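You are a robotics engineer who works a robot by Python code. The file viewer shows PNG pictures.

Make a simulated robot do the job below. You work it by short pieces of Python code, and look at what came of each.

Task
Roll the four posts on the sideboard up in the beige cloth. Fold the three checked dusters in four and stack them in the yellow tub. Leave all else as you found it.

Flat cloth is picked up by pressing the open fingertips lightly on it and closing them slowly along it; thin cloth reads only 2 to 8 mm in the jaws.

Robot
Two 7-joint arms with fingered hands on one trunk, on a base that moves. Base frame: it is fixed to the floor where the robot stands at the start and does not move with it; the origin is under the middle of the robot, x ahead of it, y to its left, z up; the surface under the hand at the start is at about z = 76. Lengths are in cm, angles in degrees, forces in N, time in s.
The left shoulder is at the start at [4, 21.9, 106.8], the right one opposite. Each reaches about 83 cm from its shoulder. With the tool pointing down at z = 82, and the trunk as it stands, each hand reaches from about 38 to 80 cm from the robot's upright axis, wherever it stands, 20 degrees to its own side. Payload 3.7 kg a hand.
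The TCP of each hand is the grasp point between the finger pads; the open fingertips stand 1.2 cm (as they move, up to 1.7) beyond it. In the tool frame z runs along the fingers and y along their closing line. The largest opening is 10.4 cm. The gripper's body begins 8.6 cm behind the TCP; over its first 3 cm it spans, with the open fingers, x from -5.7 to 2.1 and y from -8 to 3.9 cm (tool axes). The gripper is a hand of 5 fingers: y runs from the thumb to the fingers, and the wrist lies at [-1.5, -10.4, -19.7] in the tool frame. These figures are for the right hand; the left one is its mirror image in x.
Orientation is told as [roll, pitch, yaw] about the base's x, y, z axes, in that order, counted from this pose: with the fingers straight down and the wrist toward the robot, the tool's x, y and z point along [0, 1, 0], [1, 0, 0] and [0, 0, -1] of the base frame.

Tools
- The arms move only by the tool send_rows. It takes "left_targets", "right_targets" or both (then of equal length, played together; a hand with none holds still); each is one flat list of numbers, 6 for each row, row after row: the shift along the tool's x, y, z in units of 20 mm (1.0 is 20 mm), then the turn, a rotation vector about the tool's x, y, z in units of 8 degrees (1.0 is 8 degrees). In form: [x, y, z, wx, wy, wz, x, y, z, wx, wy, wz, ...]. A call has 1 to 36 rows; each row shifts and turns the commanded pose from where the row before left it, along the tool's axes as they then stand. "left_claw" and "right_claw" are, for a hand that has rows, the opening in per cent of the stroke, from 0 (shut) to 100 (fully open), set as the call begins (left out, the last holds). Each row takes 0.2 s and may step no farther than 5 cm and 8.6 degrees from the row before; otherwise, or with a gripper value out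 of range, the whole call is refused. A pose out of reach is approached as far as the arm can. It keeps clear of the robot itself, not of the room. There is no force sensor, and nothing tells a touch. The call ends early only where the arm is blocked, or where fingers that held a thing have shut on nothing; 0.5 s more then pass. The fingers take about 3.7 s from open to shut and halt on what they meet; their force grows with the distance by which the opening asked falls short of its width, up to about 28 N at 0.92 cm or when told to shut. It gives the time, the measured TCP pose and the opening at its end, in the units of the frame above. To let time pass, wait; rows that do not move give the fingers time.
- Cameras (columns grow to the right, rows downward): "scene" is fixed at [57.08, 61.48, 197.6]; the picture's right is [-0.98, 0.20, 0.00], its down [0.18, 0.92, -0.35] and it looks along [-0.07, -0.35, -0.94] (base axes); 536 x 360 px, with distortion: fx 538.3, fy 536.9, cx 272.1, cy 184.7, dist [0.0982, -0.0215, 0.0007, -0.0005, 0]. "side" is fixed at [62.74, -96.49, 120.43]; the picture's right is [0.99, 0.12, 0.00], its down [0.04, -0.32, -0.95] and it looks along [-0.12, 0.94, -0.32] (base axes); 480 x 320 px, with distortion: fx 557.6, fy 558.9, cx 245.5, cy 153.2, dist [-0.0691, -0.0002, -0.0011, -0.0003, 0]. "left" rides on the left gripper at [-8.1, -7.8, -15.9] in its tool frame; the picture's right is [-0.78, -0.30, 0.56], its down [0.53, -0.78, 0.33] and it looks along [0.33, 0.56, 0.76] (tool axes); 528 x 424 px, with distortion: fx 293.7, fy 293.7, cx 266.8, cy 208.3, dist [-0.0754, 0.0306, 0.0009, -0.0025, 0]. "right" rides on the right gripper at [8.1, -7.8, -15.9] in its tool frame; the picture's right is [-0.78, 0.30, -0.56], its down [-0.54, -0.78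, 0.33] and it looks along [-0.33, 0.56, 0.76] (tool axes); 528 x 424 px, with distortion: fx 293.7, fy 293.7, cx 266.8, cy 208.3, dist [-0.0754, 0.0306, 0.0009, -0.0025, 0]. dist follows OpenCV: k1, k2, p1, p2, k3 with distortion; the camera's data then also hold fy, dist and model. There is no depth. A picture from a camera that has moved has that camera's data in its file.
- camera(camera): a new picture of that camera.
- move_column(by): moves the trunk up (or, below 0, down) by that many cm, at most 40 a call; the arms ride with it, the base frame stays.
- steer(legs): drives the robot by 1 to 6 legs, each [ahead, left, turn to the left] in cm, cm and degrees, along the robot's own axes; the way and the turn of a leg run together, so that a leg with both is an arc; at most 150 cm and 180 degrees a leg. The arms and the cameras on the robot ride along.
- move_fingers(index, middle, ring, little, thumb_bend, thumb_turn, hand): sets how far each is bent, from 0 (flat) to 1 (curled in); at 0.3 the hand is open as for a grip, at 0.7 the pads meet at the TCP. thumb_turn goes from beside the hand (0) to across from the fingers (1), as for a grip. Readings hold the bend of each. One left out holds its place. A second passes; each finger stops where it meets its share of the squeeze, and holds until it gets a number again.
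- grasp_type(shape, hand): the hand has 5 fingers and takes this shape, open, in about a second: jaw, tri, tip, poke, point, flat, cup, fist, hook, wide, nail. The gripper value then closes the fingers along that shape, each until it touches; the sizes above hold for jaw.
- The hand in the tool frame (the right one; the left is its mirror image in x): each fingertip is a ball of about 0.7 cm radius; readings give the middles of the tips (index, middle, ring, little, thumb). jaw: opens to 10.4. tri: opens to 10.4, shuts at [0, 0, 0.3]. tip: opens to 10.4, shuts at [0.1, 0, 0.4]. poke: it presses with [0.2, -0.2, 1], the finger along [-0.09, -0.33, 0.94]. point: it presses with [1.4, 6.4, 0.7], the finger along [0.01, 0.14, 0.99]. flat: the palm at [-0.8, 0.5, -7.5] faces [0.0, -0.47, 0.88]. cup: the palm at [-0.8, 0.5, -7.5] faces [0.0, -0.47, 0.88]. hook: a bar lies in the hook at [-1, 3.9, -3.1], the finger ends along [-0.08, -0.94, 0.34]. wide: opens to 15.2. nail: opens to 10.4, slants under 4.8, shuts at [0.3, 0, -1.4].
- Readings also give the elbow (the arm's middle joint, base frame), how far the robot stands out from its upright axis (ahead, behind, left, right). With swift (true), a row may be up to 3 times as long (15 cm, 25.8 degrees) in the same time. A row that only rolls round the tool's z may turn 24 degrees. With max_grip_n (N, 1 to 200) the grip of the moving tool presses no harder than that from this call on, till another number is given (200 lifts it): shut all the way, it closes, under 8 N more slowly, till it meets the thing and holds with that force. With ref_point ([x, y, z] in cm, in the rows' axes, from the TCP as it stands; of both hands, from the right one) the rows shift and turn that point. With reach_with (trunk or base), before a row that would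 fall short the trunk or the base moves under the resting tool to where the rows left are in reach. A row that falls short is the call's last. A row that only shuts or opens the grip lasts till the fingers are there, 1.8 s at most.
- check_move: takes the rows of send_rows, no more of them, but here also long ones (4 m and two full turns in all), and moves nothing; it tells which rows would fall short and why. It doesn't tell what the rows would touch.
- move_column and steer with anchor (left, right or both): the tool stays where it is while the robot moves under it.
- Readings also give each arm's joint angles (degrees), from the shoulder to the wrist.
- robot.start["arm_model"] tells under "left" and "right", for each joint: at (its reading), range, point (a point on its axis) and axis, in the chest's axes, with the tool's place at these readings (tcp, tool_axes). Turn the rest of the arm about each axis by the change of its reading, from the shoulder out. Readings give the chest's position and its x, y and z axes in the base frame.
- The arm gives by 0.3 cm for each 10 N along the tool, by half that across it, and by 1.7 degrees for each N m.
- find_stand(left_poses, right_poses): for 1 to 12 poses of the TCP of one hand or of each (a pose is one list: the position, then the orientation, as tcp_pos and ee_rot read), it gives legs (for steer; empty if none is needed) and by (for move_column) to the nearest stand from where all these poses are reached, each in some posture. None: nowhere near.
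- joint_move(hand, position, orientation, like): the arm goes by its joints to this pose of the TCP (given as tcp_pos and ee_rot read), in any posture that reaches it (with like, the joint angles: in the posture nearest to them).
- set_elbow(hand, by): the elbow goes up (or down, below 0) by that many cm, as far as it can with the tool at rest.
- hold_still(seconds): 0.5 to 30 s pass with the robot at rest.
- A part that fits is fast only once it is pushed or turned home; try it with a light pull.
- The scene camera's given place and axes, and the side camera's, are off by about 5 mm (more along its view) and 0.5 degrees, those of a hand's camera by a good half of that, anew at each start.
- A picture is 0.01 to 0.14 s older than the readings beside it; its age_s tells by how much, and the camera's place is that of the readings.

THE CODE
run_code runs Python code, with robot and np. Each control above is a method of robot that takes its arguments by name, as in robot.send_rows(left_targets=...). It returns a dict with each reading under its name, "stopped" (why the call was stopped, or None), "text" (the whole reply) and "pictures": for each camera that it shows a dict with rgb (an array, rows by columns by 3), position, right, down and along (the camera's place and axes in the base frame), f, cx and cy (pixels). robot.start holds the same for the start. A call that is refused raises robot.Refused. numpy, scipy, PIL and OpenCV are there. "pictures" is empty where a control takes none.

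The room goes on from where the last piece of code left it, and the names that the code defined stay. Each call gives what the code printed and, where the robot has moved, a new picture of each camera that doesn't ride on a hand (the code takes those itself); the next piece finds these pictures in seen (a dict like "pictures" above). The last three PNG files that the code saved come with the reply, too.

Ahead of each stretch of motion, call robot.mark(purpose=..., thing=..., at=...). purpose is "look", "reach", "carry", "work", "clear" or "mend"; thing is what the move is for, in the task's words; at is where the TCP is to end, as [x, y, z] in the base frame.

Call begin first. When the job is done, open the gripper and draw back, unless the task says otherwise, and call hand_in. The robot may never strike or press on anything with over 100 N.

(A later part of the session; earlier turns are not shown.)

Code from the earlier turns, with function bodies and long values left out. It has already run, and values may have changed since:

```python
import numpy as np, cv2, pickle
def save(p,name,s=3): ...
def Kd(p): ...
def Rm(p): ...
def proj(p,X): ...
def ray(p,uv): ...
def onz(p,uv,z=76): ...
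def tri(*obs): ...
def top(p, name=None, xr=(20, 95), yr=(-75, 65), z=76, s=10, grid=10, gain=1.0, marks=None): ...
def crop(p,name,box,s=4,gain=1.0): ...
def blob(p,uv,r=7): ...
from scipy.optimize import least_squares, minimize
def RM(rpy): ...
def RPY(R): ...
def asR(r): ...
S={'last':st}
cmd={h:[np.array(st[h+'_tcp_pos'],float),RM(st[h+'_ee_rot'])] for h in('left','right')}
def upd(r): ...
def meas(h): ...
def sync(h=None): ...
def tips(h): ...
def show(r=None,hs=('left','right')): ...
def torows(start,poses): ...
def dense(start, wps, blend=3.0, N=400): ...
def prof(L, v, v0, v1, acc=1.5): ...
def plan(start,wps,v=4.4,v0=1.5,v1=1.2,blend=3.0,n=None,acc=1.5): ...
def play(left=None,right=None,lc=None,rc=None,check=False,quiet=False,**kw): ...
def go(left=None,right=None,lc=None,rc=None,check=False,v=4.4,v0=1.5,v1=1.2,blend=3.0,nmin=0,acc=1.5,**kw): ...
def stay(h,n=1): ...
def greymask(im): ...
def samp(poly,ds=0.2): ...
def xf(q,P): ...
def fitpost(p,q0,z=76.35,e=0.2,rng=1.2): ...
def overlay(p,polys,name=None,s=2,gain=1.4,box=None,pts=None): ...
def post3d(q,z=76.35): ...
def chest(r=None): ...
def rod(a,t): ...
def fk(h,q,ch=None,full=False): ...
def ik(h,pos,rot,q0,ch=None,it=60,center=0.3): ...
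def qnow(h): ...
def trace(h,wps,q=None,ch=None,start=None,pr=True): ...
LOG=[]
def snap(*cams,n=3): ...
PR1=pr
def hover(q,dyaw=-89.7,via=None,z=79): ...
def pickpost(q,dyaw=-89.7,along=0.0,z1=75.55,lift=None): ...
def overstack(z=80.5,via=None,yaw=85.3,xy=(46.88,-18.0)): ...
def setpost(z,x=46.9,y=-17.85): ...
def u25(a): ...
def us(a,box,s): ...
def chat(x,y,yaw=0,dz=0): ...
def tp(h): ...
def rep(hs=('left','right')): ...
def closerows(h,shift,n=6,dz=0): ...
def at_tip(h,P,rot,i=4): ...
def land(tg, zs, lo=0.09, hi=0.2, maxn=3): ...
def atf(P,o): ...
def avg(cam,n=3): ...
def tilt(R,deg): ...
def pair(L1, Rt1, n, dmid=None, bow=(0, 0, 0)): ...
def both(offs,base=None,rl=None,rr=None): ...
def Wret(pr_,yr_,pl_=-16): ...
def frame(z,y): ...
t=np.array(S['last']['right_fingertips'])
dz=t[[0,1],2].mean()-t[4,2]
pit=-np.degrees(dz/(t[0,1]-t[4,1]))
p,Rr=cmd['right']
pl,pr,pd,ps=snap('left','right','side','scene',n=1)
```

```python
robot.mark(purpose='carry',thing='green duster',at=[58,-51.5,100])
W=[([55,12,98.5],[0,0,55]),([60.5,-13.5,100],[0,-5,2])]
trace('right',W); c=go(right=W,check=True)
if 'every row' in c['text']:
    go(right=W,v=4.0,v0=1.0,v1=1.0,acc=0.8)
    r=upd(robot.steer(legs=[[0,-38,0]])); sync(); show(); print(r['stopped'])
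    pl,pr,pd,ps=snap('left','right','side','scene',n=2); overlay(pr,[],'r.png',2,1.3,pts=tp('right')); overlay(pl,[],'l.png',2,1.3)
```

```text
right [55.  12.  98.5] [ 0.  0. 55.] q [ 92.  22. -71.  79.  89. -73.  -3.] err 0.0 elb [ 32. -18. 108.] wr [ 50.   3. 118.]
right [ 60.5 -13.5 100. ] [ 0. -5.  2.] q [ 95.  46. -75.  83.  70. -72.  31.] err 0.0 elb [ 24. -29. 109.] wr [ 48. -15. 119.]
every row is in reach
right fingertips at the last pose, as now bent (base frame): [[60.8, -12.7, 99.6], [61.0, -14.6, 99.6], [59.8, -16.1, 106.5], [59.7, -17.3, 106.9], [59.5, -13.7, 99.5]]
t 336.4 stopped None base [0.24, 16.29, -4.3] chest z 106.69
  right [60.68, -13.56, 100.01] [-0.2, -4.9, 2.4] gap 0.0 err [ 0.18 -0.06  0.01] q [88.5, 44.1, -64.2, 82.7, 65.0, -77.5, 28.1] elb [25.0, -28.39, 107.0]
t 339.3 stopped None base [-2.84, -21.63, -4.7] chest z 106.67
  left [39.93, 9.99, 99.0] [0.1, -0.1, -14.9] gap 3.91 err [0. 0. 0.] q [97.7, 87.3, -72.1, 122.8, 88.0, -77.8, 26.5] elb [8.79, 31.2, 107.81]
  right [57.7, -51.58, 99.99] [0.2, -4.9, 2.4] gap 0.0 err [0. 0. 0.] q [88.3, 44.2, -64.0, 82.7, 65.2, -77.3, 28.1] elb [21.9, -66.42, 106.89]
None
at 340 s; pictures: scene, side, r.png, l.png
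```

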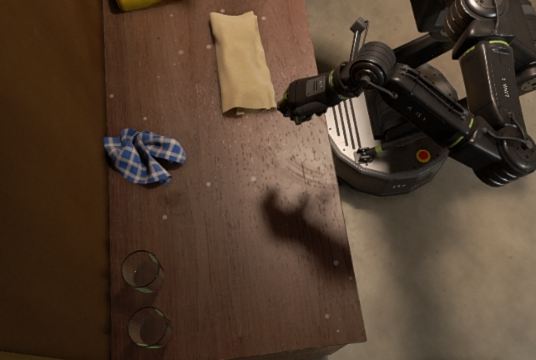

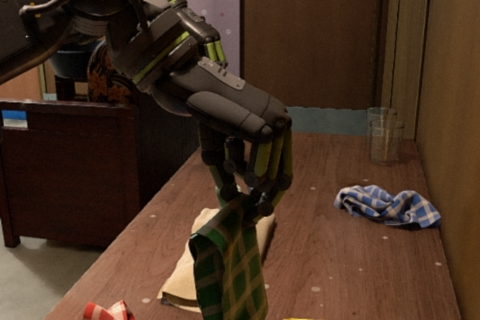

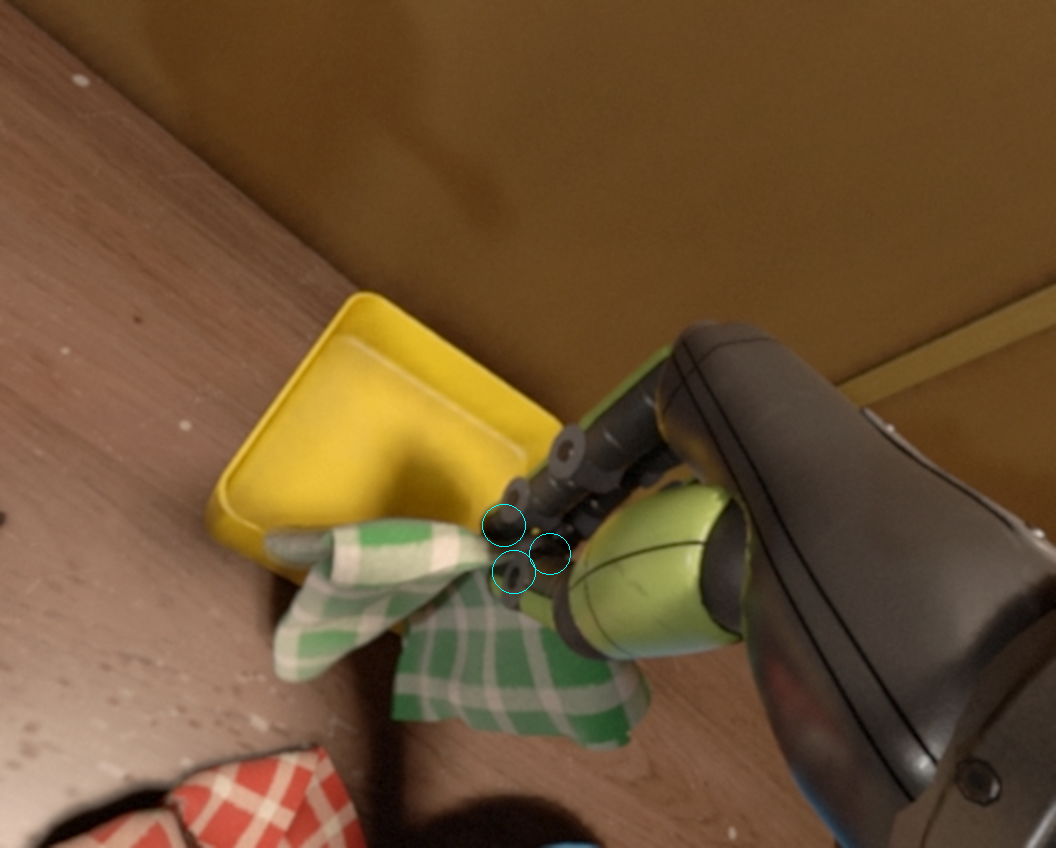

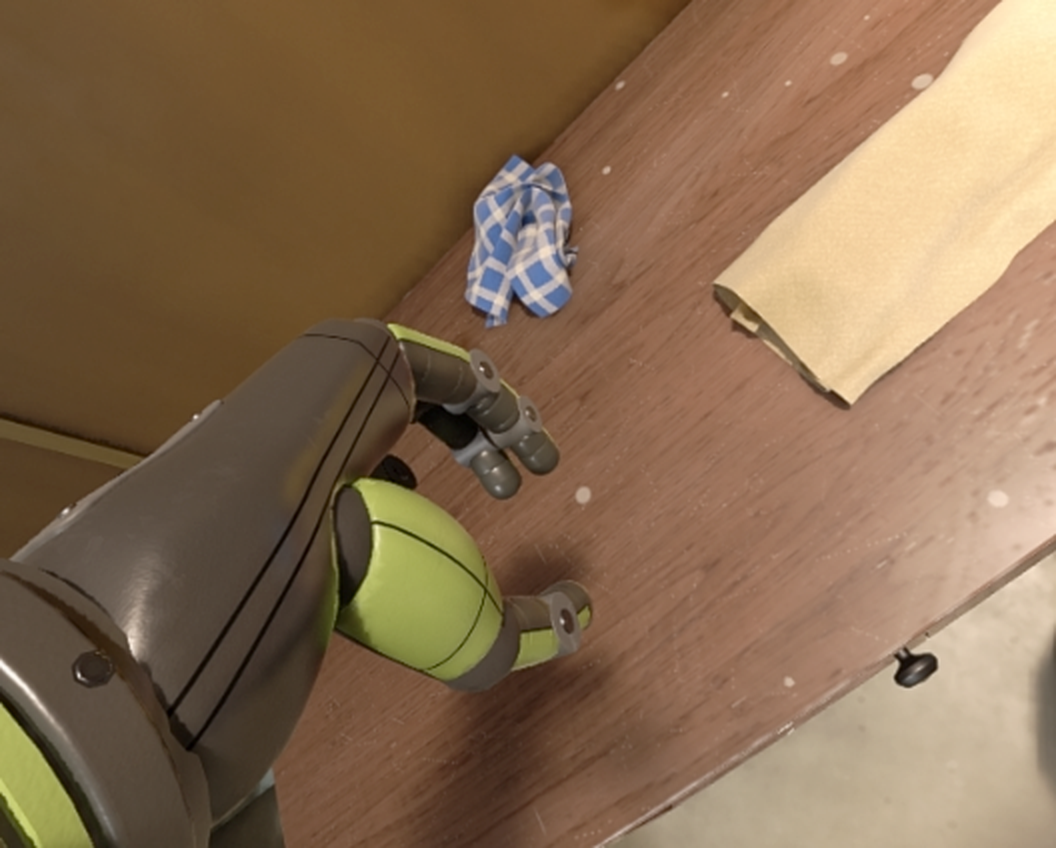

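```python
PR2=pr
crop(pr,'r.png',(90,130,310,330),5,1.2)
c0=proj(PR1,np.array([68.7,-52,79])); print(c0,PR1['position'])
b1=(int(c0[0])-70,int(c0[1])-70,int(c0[0])+70,int(c0[1])+70); print(b1); crop(PR1,'t.png',b1,7,1.3)
Ls=[p for c,p,_ in LOG if c=='left']
for i,p in enumerate(Ls):
    uv=proj(p,np.array([68.7,-52,79]))
    if 30<uv[0]<500 and 30<uv[1]<400 and (np.array([68.7,-52,79])-p['position'])@p['along']>20: print(i,uv.round(),p['position'].round())
```

```text
[226.58293362 125.83482185] [ 32.4  -38.24 117.98]
(156, 55, 296, 195)
1 [126.  36.] [ 43.  36. 100.]
12 [113.  38.] [45. 22. 95.]
16 [120.  55.] [43.  8. 95.]
17 [104.  40.] [43.  8. 92.]
67 [181.  34.] [34. 41. 91.]
68 [181.  34.] [34. 41. 91.]
74 [408. 136.] [ 54.  44. 109.]
75 [408. 136.] [ 54.  44. 109.]
76 [193.  67.] [ 62.  29. 108.]
77 [193.  67.] [ 62.  29. 108.]
78 [183.  57.] [ 59.  27. 107.]
at 340 s; pictures: r.png, t.png
```

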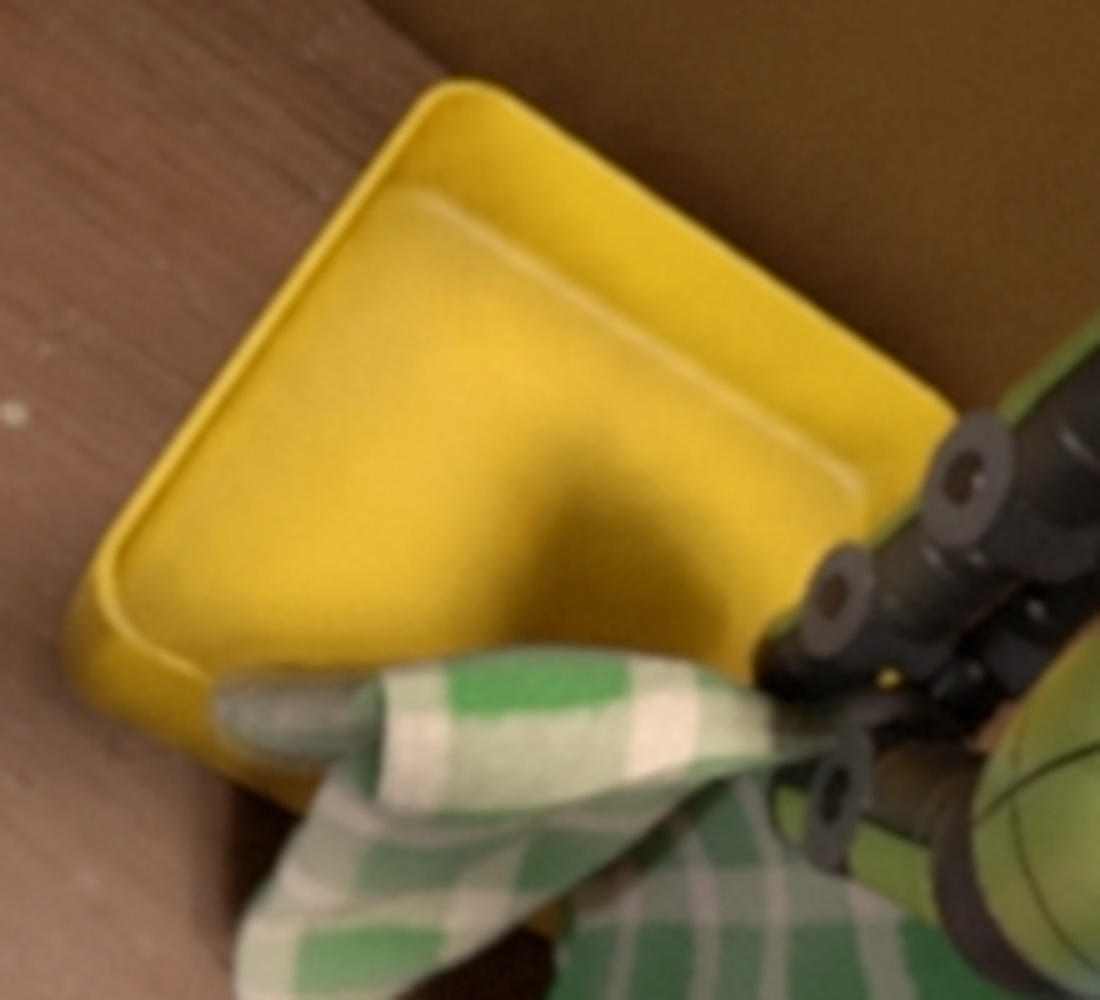

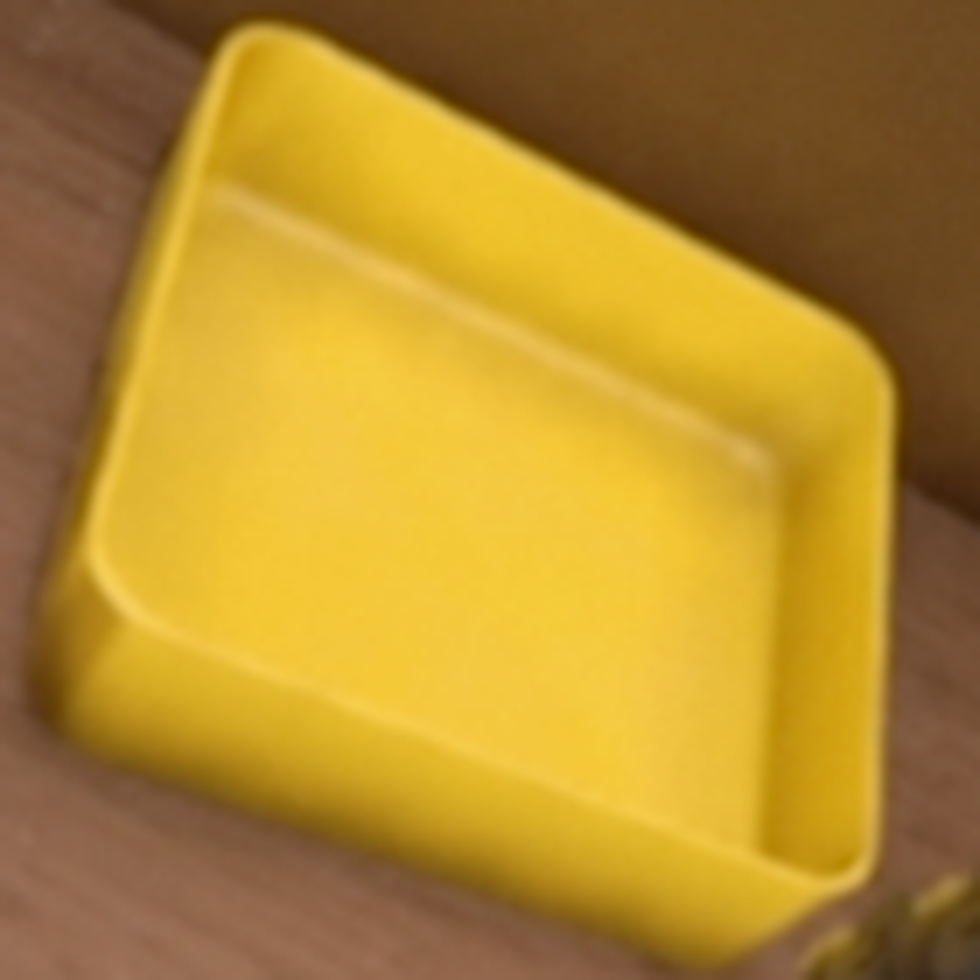

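```python
obs=[]
def addo(p,b,s,side,lev,pts_):
    for q in pts_: obs.append((p,us(q,b,s),side,lev))
addo(PR1,b1,7,'L',1,[(205,100),(165,260),(125,430)]); addo(PR1,b1,7,'F',1,[(380,78),(560,172),(780,290)]); addo(PR1,b1,7,'R',1,[(889,450),(881,650),(873,820)]); addo(PR1,b1,7,'N',1,[(200,652),(450,742),(720,842)])
addo(PR1,b1,7,'F',0,[(330,250),(550,348),(700,422)]); addo(PR1,b1,7,'R',0,[(775,550),(765,800)])
b2=(90,130)
addo(PR2,b2,5,'L',1,[(380,160),(260,335),(150,490)]); addo(PR2,b2,5,'F',1,[(580,152),(750,268),(900,372)]); addo(PR2,b2,5,'N',1,[(165,660)]); addo(PR2,b2,5,'F',0,[(500,248),(700,380),(820,455)])
addo(PR1,b1,7,'N',-1,[(200,800),(420,880),(620,950)]); addo(PR2,b2,5,'N',-1,[(180,755),(270,805)])
def res(v):
    cx,cy,ya,a,b,h,tp_=v; c,s=np.cos(np.radians(ya)),np.sin(np.radians(ya)); o=[]
    for p,uv,side,lev in obs:
        X=onz(p,uv,{1:h,0:76.7,-1:76.3}[lev]); d=X[:2]-[cx,cy]; u=d@[c,s]; w=d@[-s,c]; k={1:0,0:tp_+0.25,-1:tp_}[lev]
        o.append({'F':u-(a-k),'N':u+(a-k),'L':w-(b-k),'R':w+(b-k)}[side])
    return o
f_=least_squares(res,[68.7,-52,1,9.5,9.5,82.5,0.3]); print(f_.x.round(2),np.round(f_.fun,2))
TUB=f_.x
def rect(z,k=0):
    cx,cy,ya,a,b,h,_=TUB; c,s=np.cos(np.radians(ya)),np.sin(np.radians(ya))
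    return np.array([[cx+c*i*(a-k)-s*j*(b-k),cy+s*i*(a-k)+c*j*(b-k),z] for i,j in[(1,1),(1,-1),(-1,-1),(-1,1)]])
overlay(PR2,[rect(TUB[5]),rect(76.5,TUB[6])],'r.png',2,1.2); overlay(Ls[75],[rect(TUB[5]),rect(76.3,TUB[6])],'l.png',7,1.2,box=(350,90,470,190))
```

```text
[ 68.84 -52.15   1.78   9.7   10.18  81.79   0.28] [-0.12 -0.24 -0.38 -0.99 -0.82 -0.67  0.09  0.07  0.09 -0.38 -0.15  0.08 -1.47 -1.01 -0.92  0.01 -0.27  0.38  0.2   0.16  0.95  1.12  1.23  1.01  0.72  0.82  1.04 -0.67 -0.68 -0.6   0.73  0.65]
at 340 s; pictures: r.png, l.png
```

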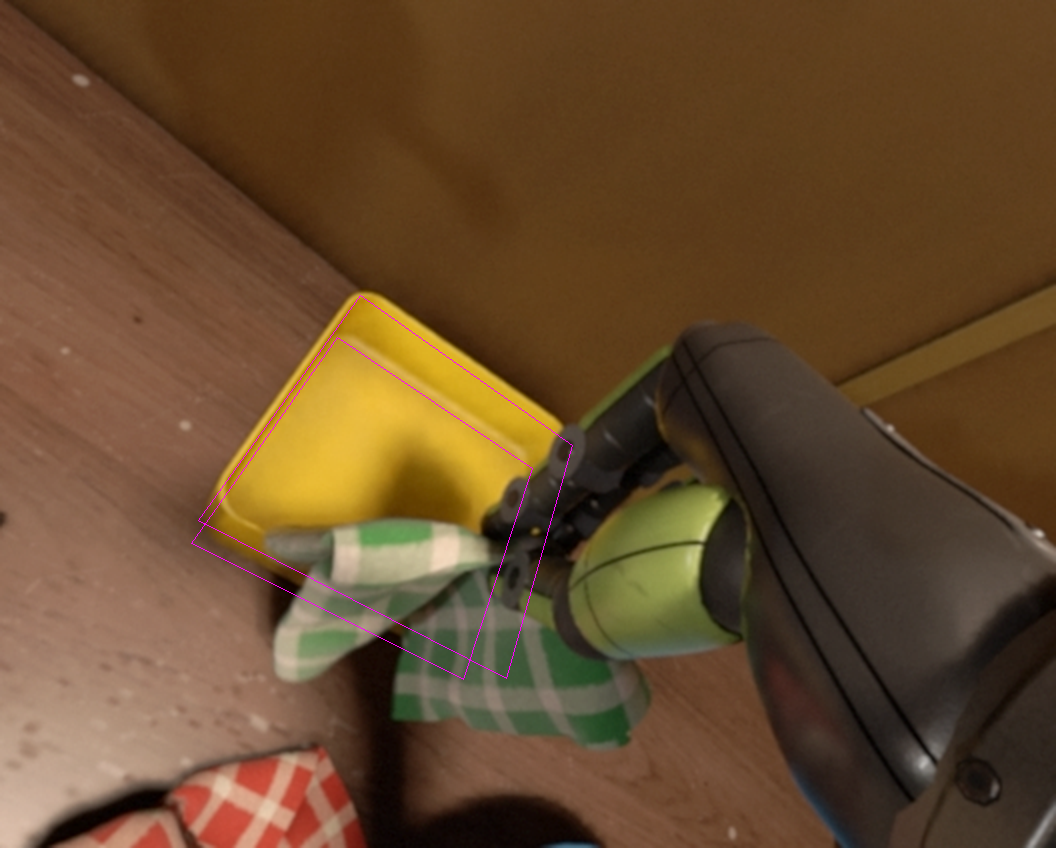

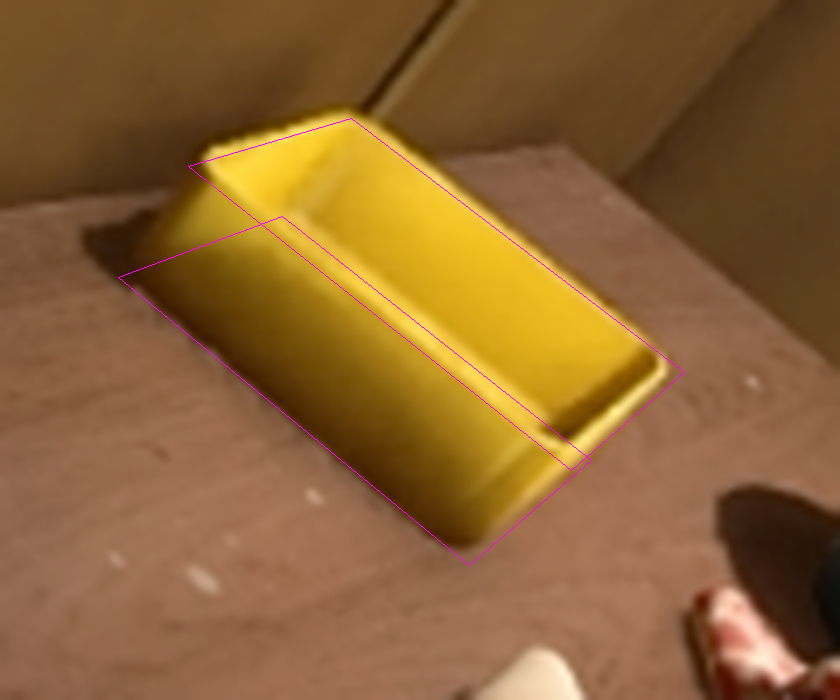

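```python
def res(v):
    cx,cy,ya,a,b,h,tp_,sx,sy=v; c,s=np.cos(np.radians(ya)),np.sin(np.radians(ya)); o=[]
    for p,uv,side,lev in obs:
        X=onz(p,uv,{1:h,0:76.7,-1:76.3}[lev]); d=X[:2]-[cx,cy]+(np.array([sx,sy]) if p is PR1 else 0); u=d@[c,s]; w=d@[-s,c]; k={1:0,0:tp_+0.25,-1:tp_}[lev]
        o.append({'F':u-(a-k),'N':u+(a-k),'L':w-(b-k),'R':w+(b-k)}[side])
    return o
f_=least_squares(res,[68.7,-52,1,9.5,9.5,82.5,0.3,0,0]); print(f_.x.round(2),np.round(f_.fun,2))
TUB=f_.x[:7]; print(rect(TUB[5]).round(1))
overlay(PR2,[rect(TUB[5]),rect(76.5,TUB[6])],'r.png',2,1.2)
# hanging piece: corners from side + right cameras
crop(pd,'s.png',(170,170,300,320),6,1.8)
```

```text
[ 69.71 -51.61   3.37   9.29   9.92  82.25  -0.02   1.8    0.51] [-0.02  0.01  0.01 -0.07 -0.04 -0.08 -0.05  0.12  0.29  0.    0.07  0.1  -0.3  -0.03 -0.08 -0.16 -0.2  -0.03 -0.03  0.06  0.18  0.18  0.12 -0.24  0.09 -0.02  0.06  0.28  0.12  0.04 -0.11 -0.26]
[[ 78.4 -41.2  82.3]
 [ 79.6 -61.   82.3]
 [ 61.  -62.1  82.3]
 [ 59.9 -42.3  82.3]]
at 340 s; pictures: r.png, s.png
```

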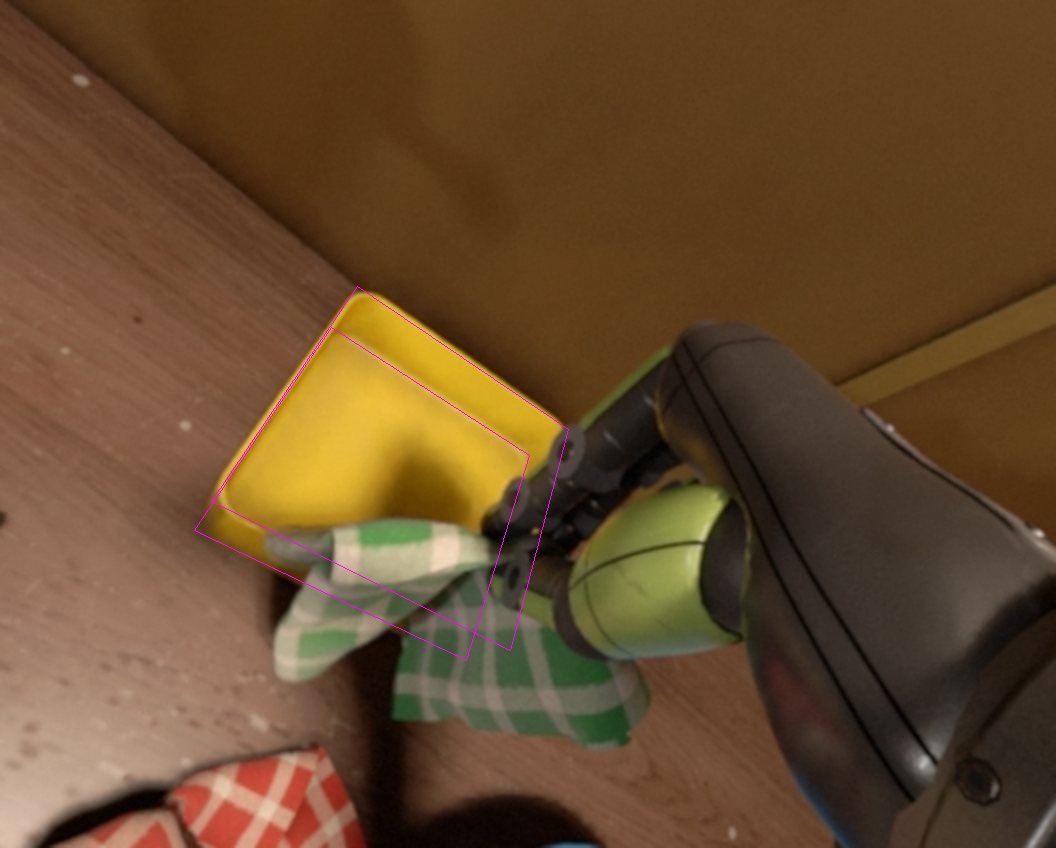

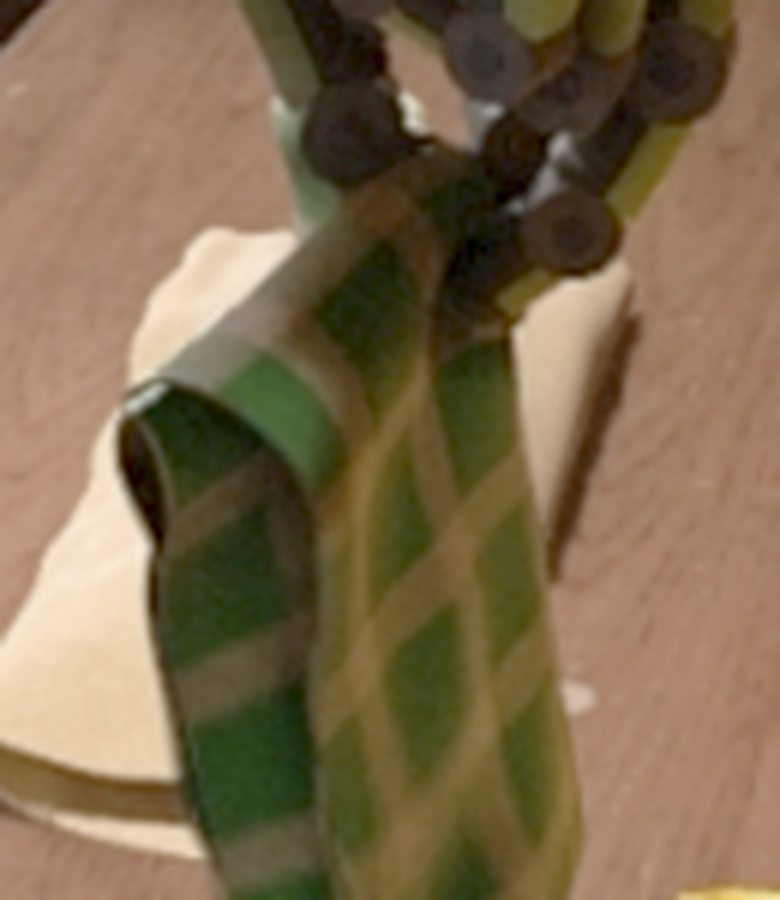

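```python
robot.mark(purpose='carry',thing='green duster',at=[65.3,-51.9,79.3])
def tb(u,z,pit,w=0): 
    c,s=np.cos(np.radians(TUB[2])),np.sin(np.radians(TUB[2])); d=u-TUB[0]
    return (np.array([TUB[0]+c*d-s*w,TUB[1]+s*d+c*w,z]),[0,pit,TUB[2]])
W1=[tb(69,98.5,-18),tb(72.8,94.5,-27),tb(73.8,91.5,-30),tb(74.8,89.6,-30)]
W2=[tb(73.5,88.0,-29),tb(70,87.0,-24),tb(67.3,84,-14),tb(65.8,80.8,-5),tb(65.3,79.4,0)]
trace('right',W1+W2); c=go(right=W1+W2,check=True,v=3)
if 'every row' in c['text']:
    go(right=W1,v=2.6,v0=0.8,v1=0.5,acc=0.5,blend=2)
    pr,pd=snap('right','side',n=2); overlay(pr,[rect(TUB[5]),rect(76.7,0.3)],'r.png',2,1.3,pts=tp('right'))
```

```text
right [ 69.  -51.7  98.5] [  0. -18.   3.] q [ 85.  32. -63.  59.  58. -56.  18.] err 0.0 elb [ 26. -61. 105.] wr [ 53. -54. 114.]
right [ 72.8 -51.4  94.5] [ -0. -27.   3.] q [ 78.  29. -60.  55.  50. -41.  18.] err 0.0 elb [ 26. -60. 102.] wr [ 55. -54. 107.]
right [ 73.8 -51.4  91.5] [  0. -30.   3.] q [ 73.  28. -58.  53.  46. -34.  19.] err 0.0 elb [ 26. -59.  99.] wr [ 55. -54. 103.]
right [ 74.8 -51.3  89.6] [ -0. -30.   3.] q [ 72.  25. -56.  47.  47. -31.  15.] err 0.0 elb [ 27. -58.  99.] wr [ 56. -54. 101.]
right [ 73.5 -51.4  88. ] [  0. -29.   3.] q [ 69.  27. -55.  52.  43. -33.  18.] err 0.0 elb [ 26. -59.  97.] wr [ 55. -54. 100.]
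right [ 70.  -51.6  87. ] [ -0. -24.   3.] q [ 66.  32. -54.  62.  43. -41.  21.] err 0.0 elb [ 24. -61.  97.] wr [ 53. -54. 101.]
right [ 67.3 -51.8  84. ] [ -0. -14.   3.] q [ 67.  32. -55.  62.  48. -50.  18.] err 0.0 elb [ 24. -61.  97.] wr [ 53. -54. 101.]
right [ 65.8 -51.8  80.8] [ 0. -5.  3.] q [ 68.  29. -57.  56.  52. -56.  14.] err 0.0 elb [ 25. -60.  97.] wr [ 54. -54. 100.]
right [ 65.3 -51.9  79.4] [0. 0. 3.] q [ 70.  27. -58.  51.  55. -58.  11.] err 0.0 elb [ 26. -59.  98.] wr [ 55. -54.  99.]
every row is in reach
right fingertips at the last pose, as now bent (base frame): [[65.4, -51.0, 79.0], [65.5, -52.9, 79.0], [65.1, -54.3, 86.0], [65.1, -55.5, 86.4], [64.3, -52.0, 79.0]]
t 343.4 stopped None base [-2.84, -21.63, -4.7] chest z 106.63
  right [74.84, -51.22, 89.6] [-0.3, -29.9, 3.7] gap 0.0 err [0.05 0.09 0.  ] q [75.2, 26.7, -64.5, 47.9, 49.6, -29.1, 19.3] elb [27.0, -58.61, 100.08]
at 344 s; pictures: scene, side, r.png
```

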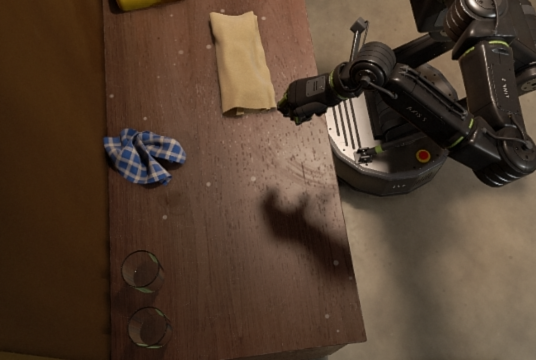

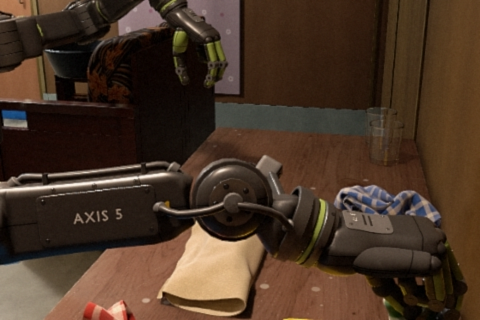

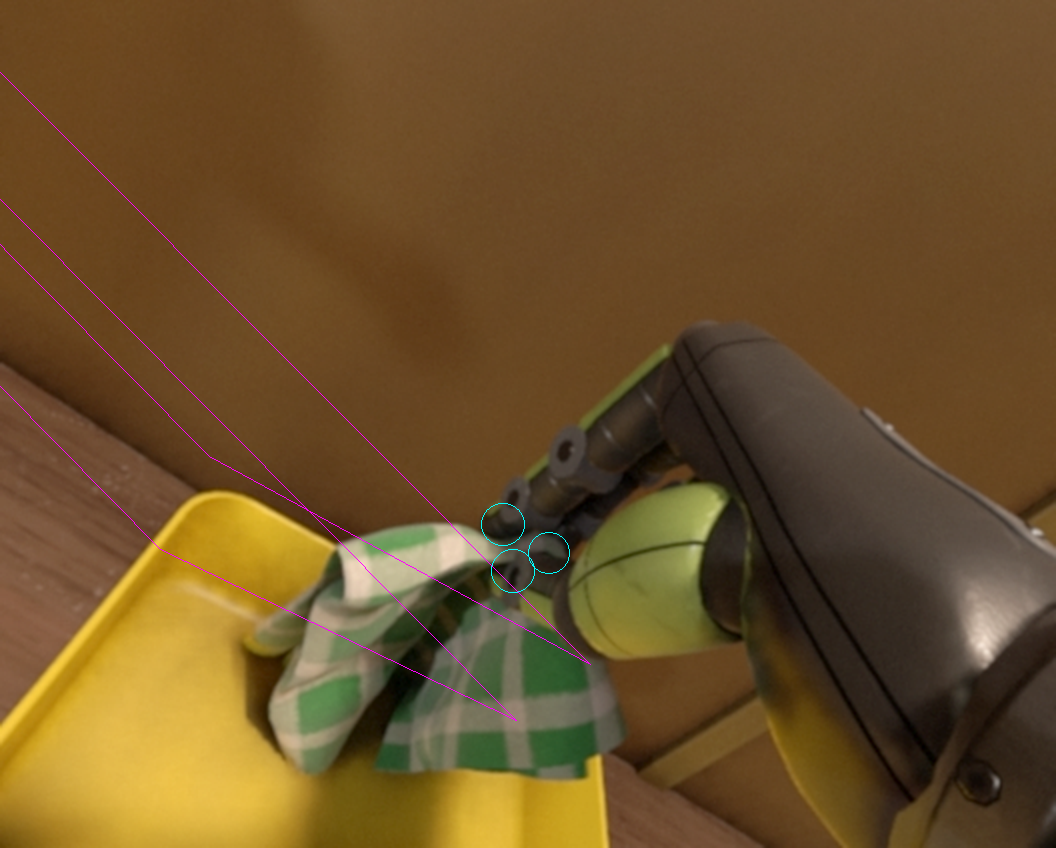

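```python
PR3=pr; b0=(0,0)
addo(PR3,b0,2,'L',1,[(165,530),(90,628),(15,725)]); addo(PR3,b0,2,'F',1,[(260,504),(320,537)]); addo(PR3,b0,2,'R',1,[(603,780),(606,835)]); addo(PR3,b0,2,'F',0,[(205,592),(245,612)]); addo(PR3,b0,2,'R',0,[(519,795),(519,840)])
def res(v):
    cx,cy,ya,a,b,h,tp_,sx,sy,tx,ty=v; c,s=np.cos(np.radians(ya)),np.sin(np.radians(ya)); o=[]
    for p,uv,side,lev in obs:
        X=onz(p,uv,{1:h,0:76.7,-1:76.3}[lev]); d=X[:2]-[cx,cy]+(np.array([sx,sy]) if p is PR1 else np.array([tx,ty]) if p is PR2 else 0); u=d@[c,s]; w=d@[-s,c]; k={1:0,0:tp_+0.25,-1:tp_}[lev]
        o.append({'F':u-(a-k),'N':u+(a-k),'L':w-(b-k),'R':w+(b-k)}[side])
    return o
f_=least_squares(res,[68.7,-52,1,9.5,9.5,82.5,0.3,0,0,0,0]); print(f_.x.round(2),np.round(f_.fun,2))
for uv in [(310,770),(255,652),(378,768),(585,777)]: print(uv,[onz(pr,us(uv,b0,2),z).round(1) for z in(77,78,80)])
crop(pr,'r.png',(100,240,330,410),5,1.3)
```

```text
[ 68.78 -51.9    3.38   9.3    9.85  82.2   -0.01   0.84   0.26  -0.94  -0.36] [ 0.08  0.12  0.11 -0.04 -0.02 -0.06 -0.13  0.05  0.22  0.03  0.1   0.13 -0.33 -0.06 -0.11 -0.2  -0.24 -0.03 -0.03  0.06  0.2   0.2   0.14 -0.23  0.08 -0.04  0.04  0.26  0.1   0.02 -0.12 -0.27 -0.07
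 -0.1  -0.13  0.07  0.05  0.1   0.28 -0.04 -0.08 -0.03 -0.04]
(310, 770) [array([ 72.4, -50.9,  77. ]), array([ 71.8, -50.6,  78. ]), array([ 70.7, -50. ,  80. ])]
(255, 652) [array([ 75.7, -47. ,  77. ]), array([ 75. , -46.8,  78. ]), array([ 73.6, -46.6,  80. ])]
(378, 768) [array([ 73.6, -53.6,  77. ]), array([ 72.9, -53.2,  78. ]), array([ 71.7, -52.3,  80. ])]
(585, 777) [array([ 77.8, -65.3,  77. ]), array([ 77. , -64.3,  78. ]), array([ 75.3, -62.4,  80. ])]
at 344 s; pictures: r.png
```

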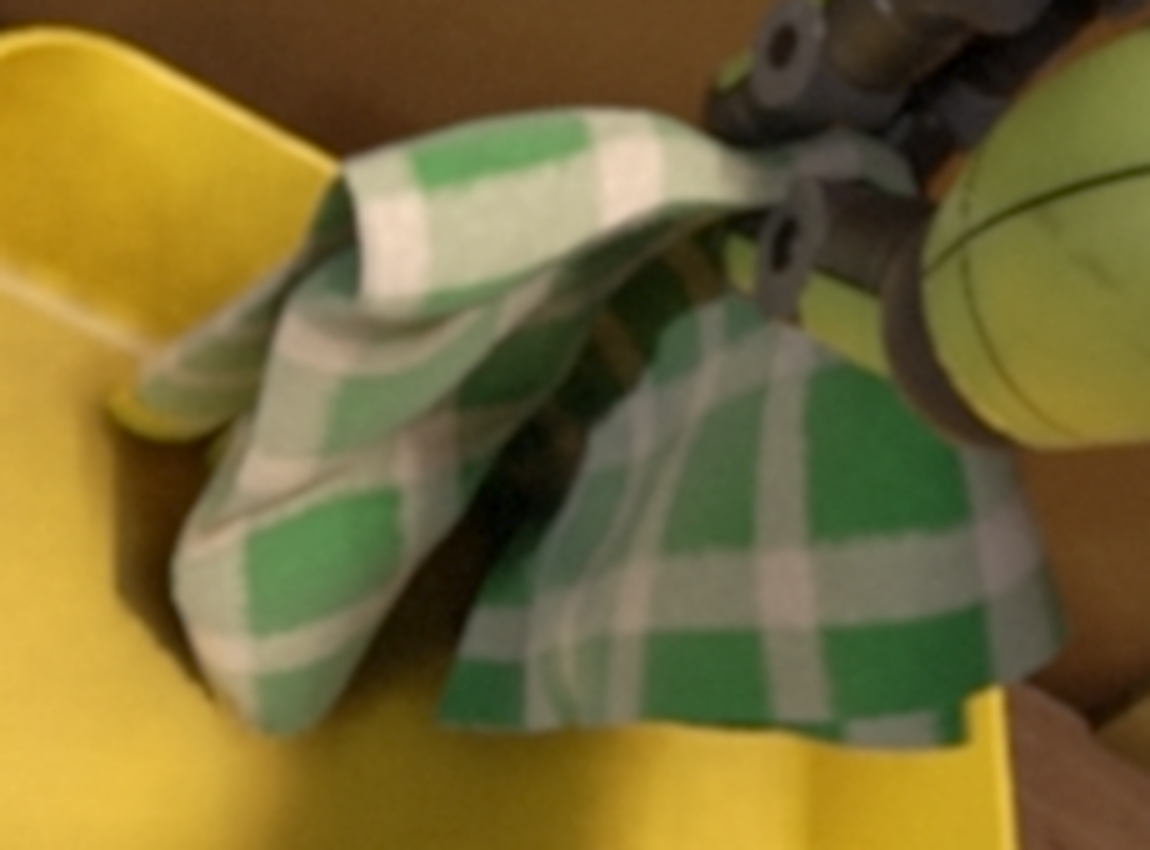

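```python
TUB=f_.x[:7]
Rs=[(p,s) for c,p,s in LOG if c=='right']; Ds=[p for c,p,s in LOG if c=='side']
for i in range(-4,0): print(i,Rs[i][1]['right_tcp_pos'],Rs[i][1]['right_ee_rot'],Rs[i][1]['time_s'])
prl=Rs[-3][0]; pdl=Ds[-3]; bs=(200,70)
for n,a,b in [('ridgeL',(335,545),(280,170)),('bulge',(262,665),(280,340)),('bulge2',(262,665),(283,435)),('botL',(262,665),(288,608)),('botR',(430,695),(622,660)),('topR',(640,718),(672,212)),('topR2',(610,720),(630,215))]:
    X,e=tri((prl,us(a,b0,2)),(pdl,us(b,bs,7))); print(n,(X-[53.05,21.5,93]).round(1),e)
crop(prl,'r.png',(115,230,345,375),5,1.5); crop(PR2,'t.png',(115,240,345,385),5,1.5)
```

```text
-4 [53.04, 22.09, 77.27] [-0.2, -1.0, 80.5] 329.3
-3 [53.05, 21.51, 93.01] [0.0, -1.0, 80.4] 332.0
-2 [57.7, -51.58, 99.99] [0.2, -4.9, 2.4] 339.3
-1 [74.84, -51.22, 89.6] [-0.3, -29.9, 3.7] 343.4
ridgeL [-6.1 -2.4  1. ] [0.03, 0.03]
bulge [-5.8 -5.1 -3.6] [0.09, 0.09]
bulge2 [-5.5 -5.  -6.6] [0.15, 0.15]
botL [ -5.   -4.7 -12.1] [0.6, 0.6]
botR [  4.5  -4.  -13.9] [0.26, 0.26]
topR [ 5.7 -4.5  0.3] [0.33, 0.33]
topR2 [ 4.4 -4.7  0.3] [0.33, 0.33]
at 344 s; pictures: r.png, t.png
```

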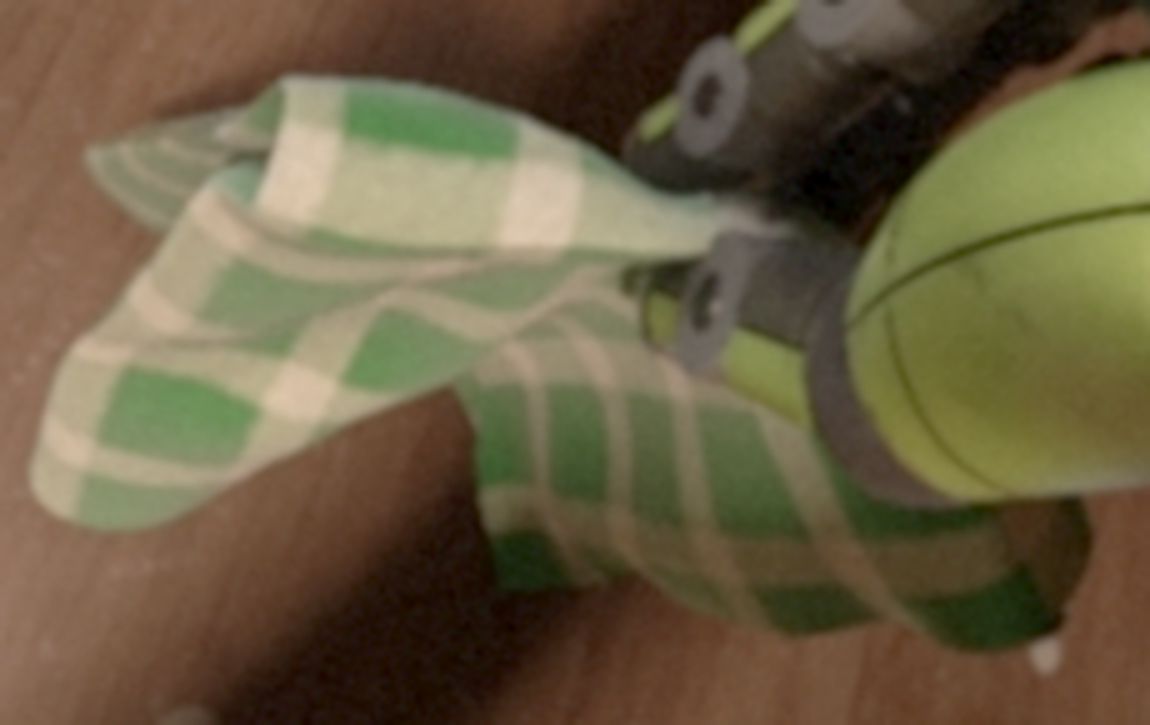

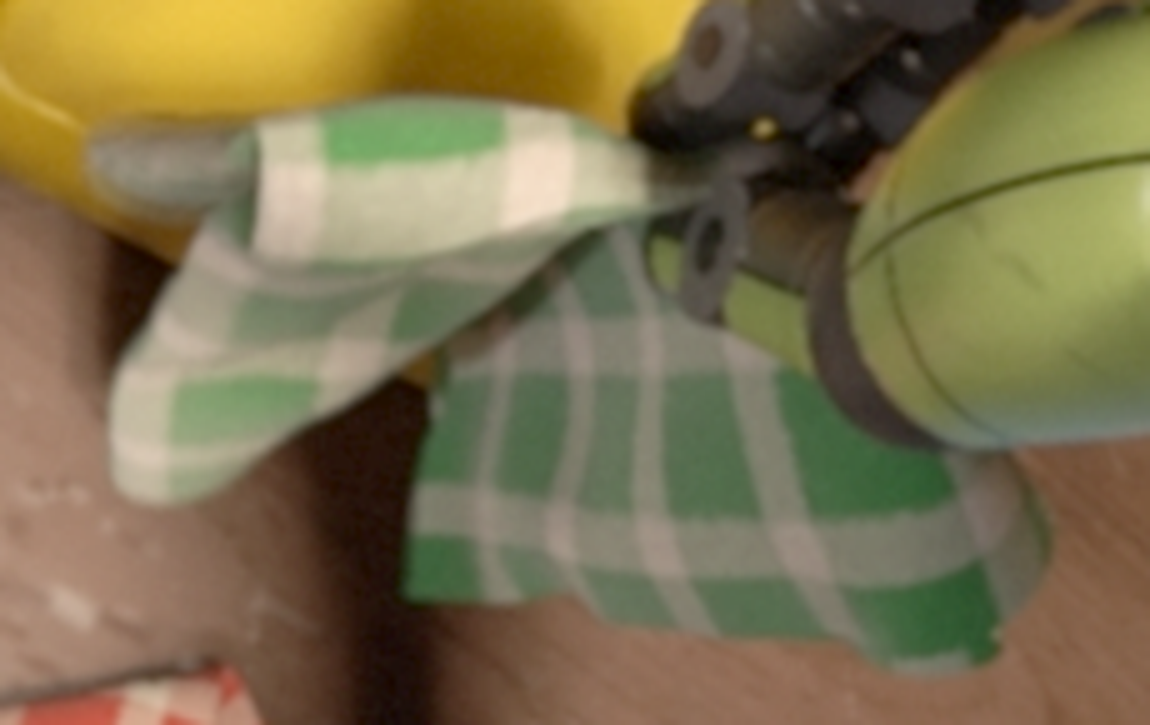

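```python
robot.mark(purpose='carry',thing='green duster',at=[73.5,-51.6,79.3])
W1=[tb(71,91,-14),tb(66,91,6),tb(63.2,90.4,15)]
W2=[tb(63.6,88.4,15),tb(67.2,87.2,9),tb(70.5,84,0),tb(72.7,80.8,-9),tb(73.5,79.3,-13)]
trace('right',W1+W2); c=go(right=W1+W2,check=True,v=3)
if 'every row' in c['text']:
    go(right=W1,v=3.0,v0=0.8,v1=0.6,acc=0.6,blend=2)
    pr,pd=snap('right','side',n=2); overlay(pr,[],'r.png',2,1.3,pts=tp('right')); crop(pd,'s.png',(150,170,400,320),4,1.6)
```

```text
right [ 71.  -51.8  91. ] [  0. -14.   3.] q [ 80.  26. -62.  47.  58. -51.  11.] err 0.0 elb [ 28. -58. 103.] wr [ 56. -54. 108.]
right [ 66.  -52.1  91. ] [-0.  6.  3.] q [ 87.  21. -64.  36.  66. -71.   4.] err 0.0 elb [ 29. -56. 106.] wr [ 58. -54. 112.]
right [ 63.2 -52.2  90.4] [-0. 15.  3.] q [ 90.  19. -68.  31.  70. -79.   2.] err 0.0 elb [ 29. -55. 107.] wr [ 58. -54. 112.]
right [ 63.6 -52.2  88.4] [-0. 15.  3.] q [ 88.  18. -68.  29.  70. -77.   1.] err 0.0 elb [ 30. -54. 106.] wr [ 59. -54. 110.]
right [ 67.2 -52.   87.2] [0. 9. 3.] q [ 90.   8. -71.   8.  76. -65. -10.] err 0.1 elb [ 31. -49. 108.] wr [ 60. -54. 108.]
right [ 70.5 -51.8  84. ] [-0.  0.  3.] q [ 85.   8. -59.   8.  66. -52. -12.] err 0.3 elb [ 31. -49. 105.] wr [ 60. -54. 104.]
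right [ 72.7 -51.7  80.8] [-0. -9.  3.] q [ 81.   8. -59.   8.  71. -39. -15.] err 0.0 elb [ 31. -49. 102.] wr [ 59. -54.  99.]
right [ 73.5 -51.6  79.3] [  0. -13.   3.] q [ 78.   8. -57.   8.  72. -33. -18.] err 0.0 elb [ 30. -49. 101.] wr [ 59. -54.  96.]
every row is in reach
right fingertips at the last pose, as now bent (base frame): [[73.7, -50.8, 79.0], [73.8, -52.7, 79.0], [71.8, -54.2, 85.7], [71.7, -55.4, 86.1], [72.6, -51.7, 78.7]]
t 346.7 stopped None base [-2.84, -21.63, -4.7] chest z 106.63
  right [63.24, -52.15, 90.45] [0.0, 15.1, 3.2] gap 0.0 err [0.03 0.08 0.05] q [89.1, 19.8, -65.7, 32.6, 68.0, -79.9, 2.7] elb [29.31, -55.09, 107.01]
at 347 s; pictures: scene, side, r.png, s.png
```

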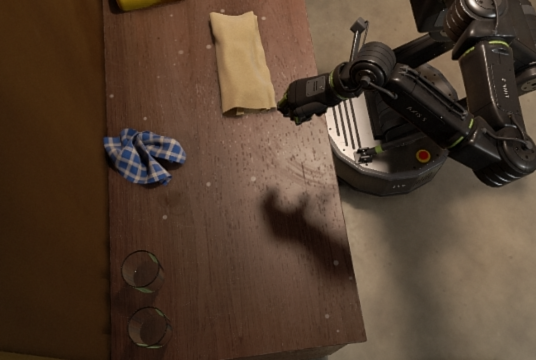

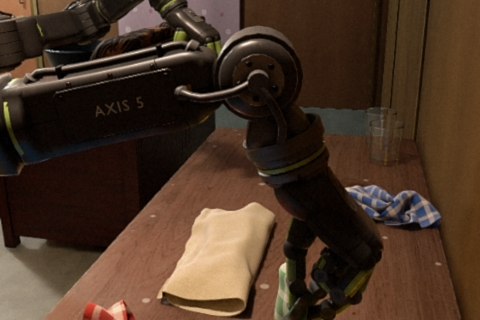

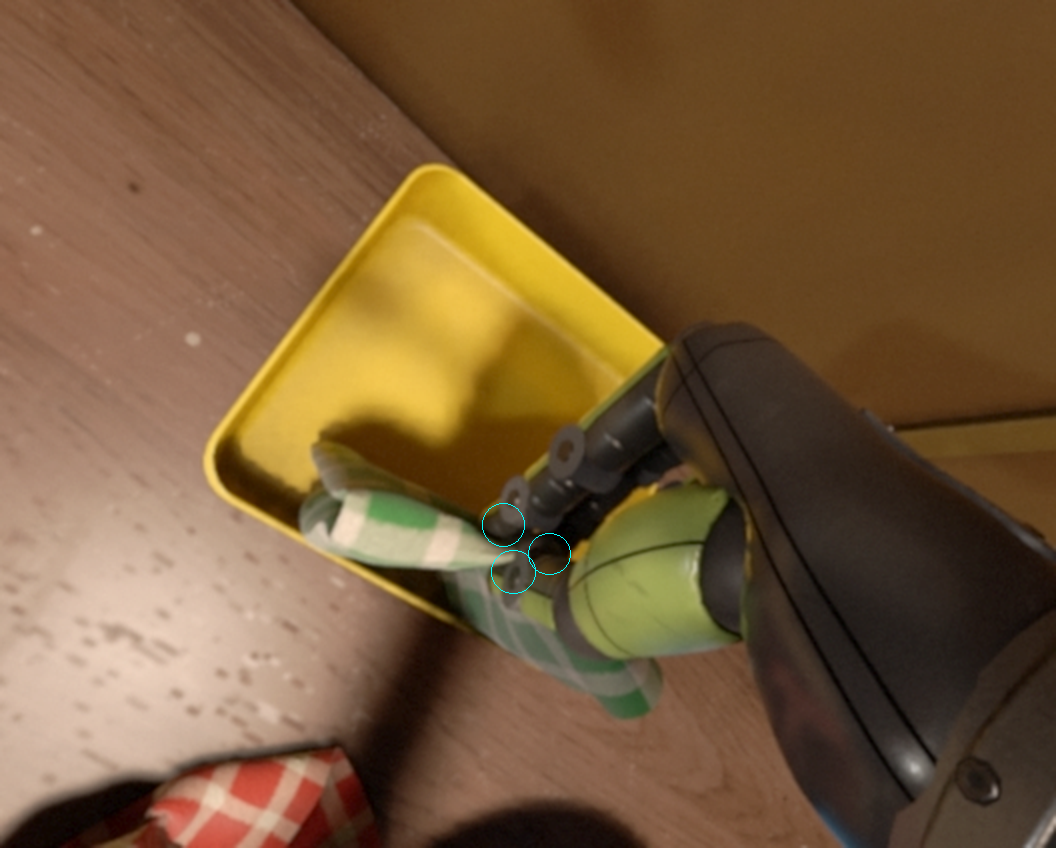

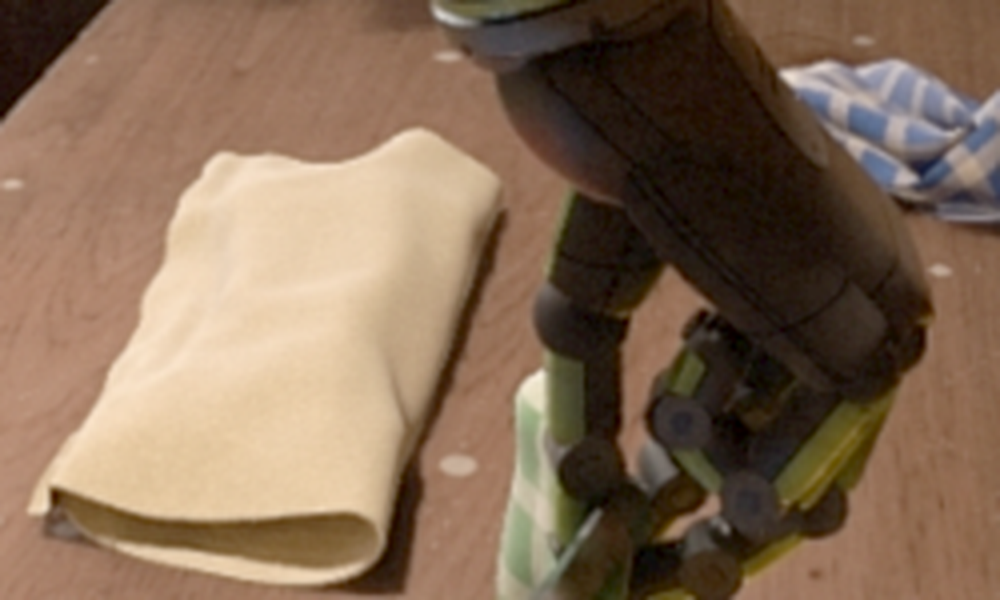

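```python
W2=[tb(63.6,88.3,13),tb(67.6,87.0,3),tb(70.8,84,-6),tb(72.8,81.0,-13),tb(73.4,79.9,-15)]
c=go(right=W2,check=True,v=2)
if 'every row' in c['text']:
    go(right=W2,v=1.7,v0=0.7,v1=0.5,acc=0.5,blend=1.5)
    pr=snap('right',n=2); overlay(pr,[],'r.png',2,1.3,pts=tp('right'))
```

```text
every row is in reach
right fingertips at the last pose, as now bent (base frame): [[73.6, -50.8, 79.6], [73.7, -52.7, 79.6], [71.5, -54.2, 86.2], [71.4, -55.4, 86.6], [72.5, -51.8, 79.3]]
t 350.1 stopped None base [-2.84, -21.63, -4.7] chest z 106.73
  right [73.45, -51.55, 79.9] [0.1, -15.1, 3.3] gap 0.0 err [0.06 0.07 0.  ] q [74.3, 16.7, -63.3, 26.2, 65.2, -33.7, -1.6] elb [29.0, -53.49, 99.3]
at 350 s; pictures: scene, side, r.png
```

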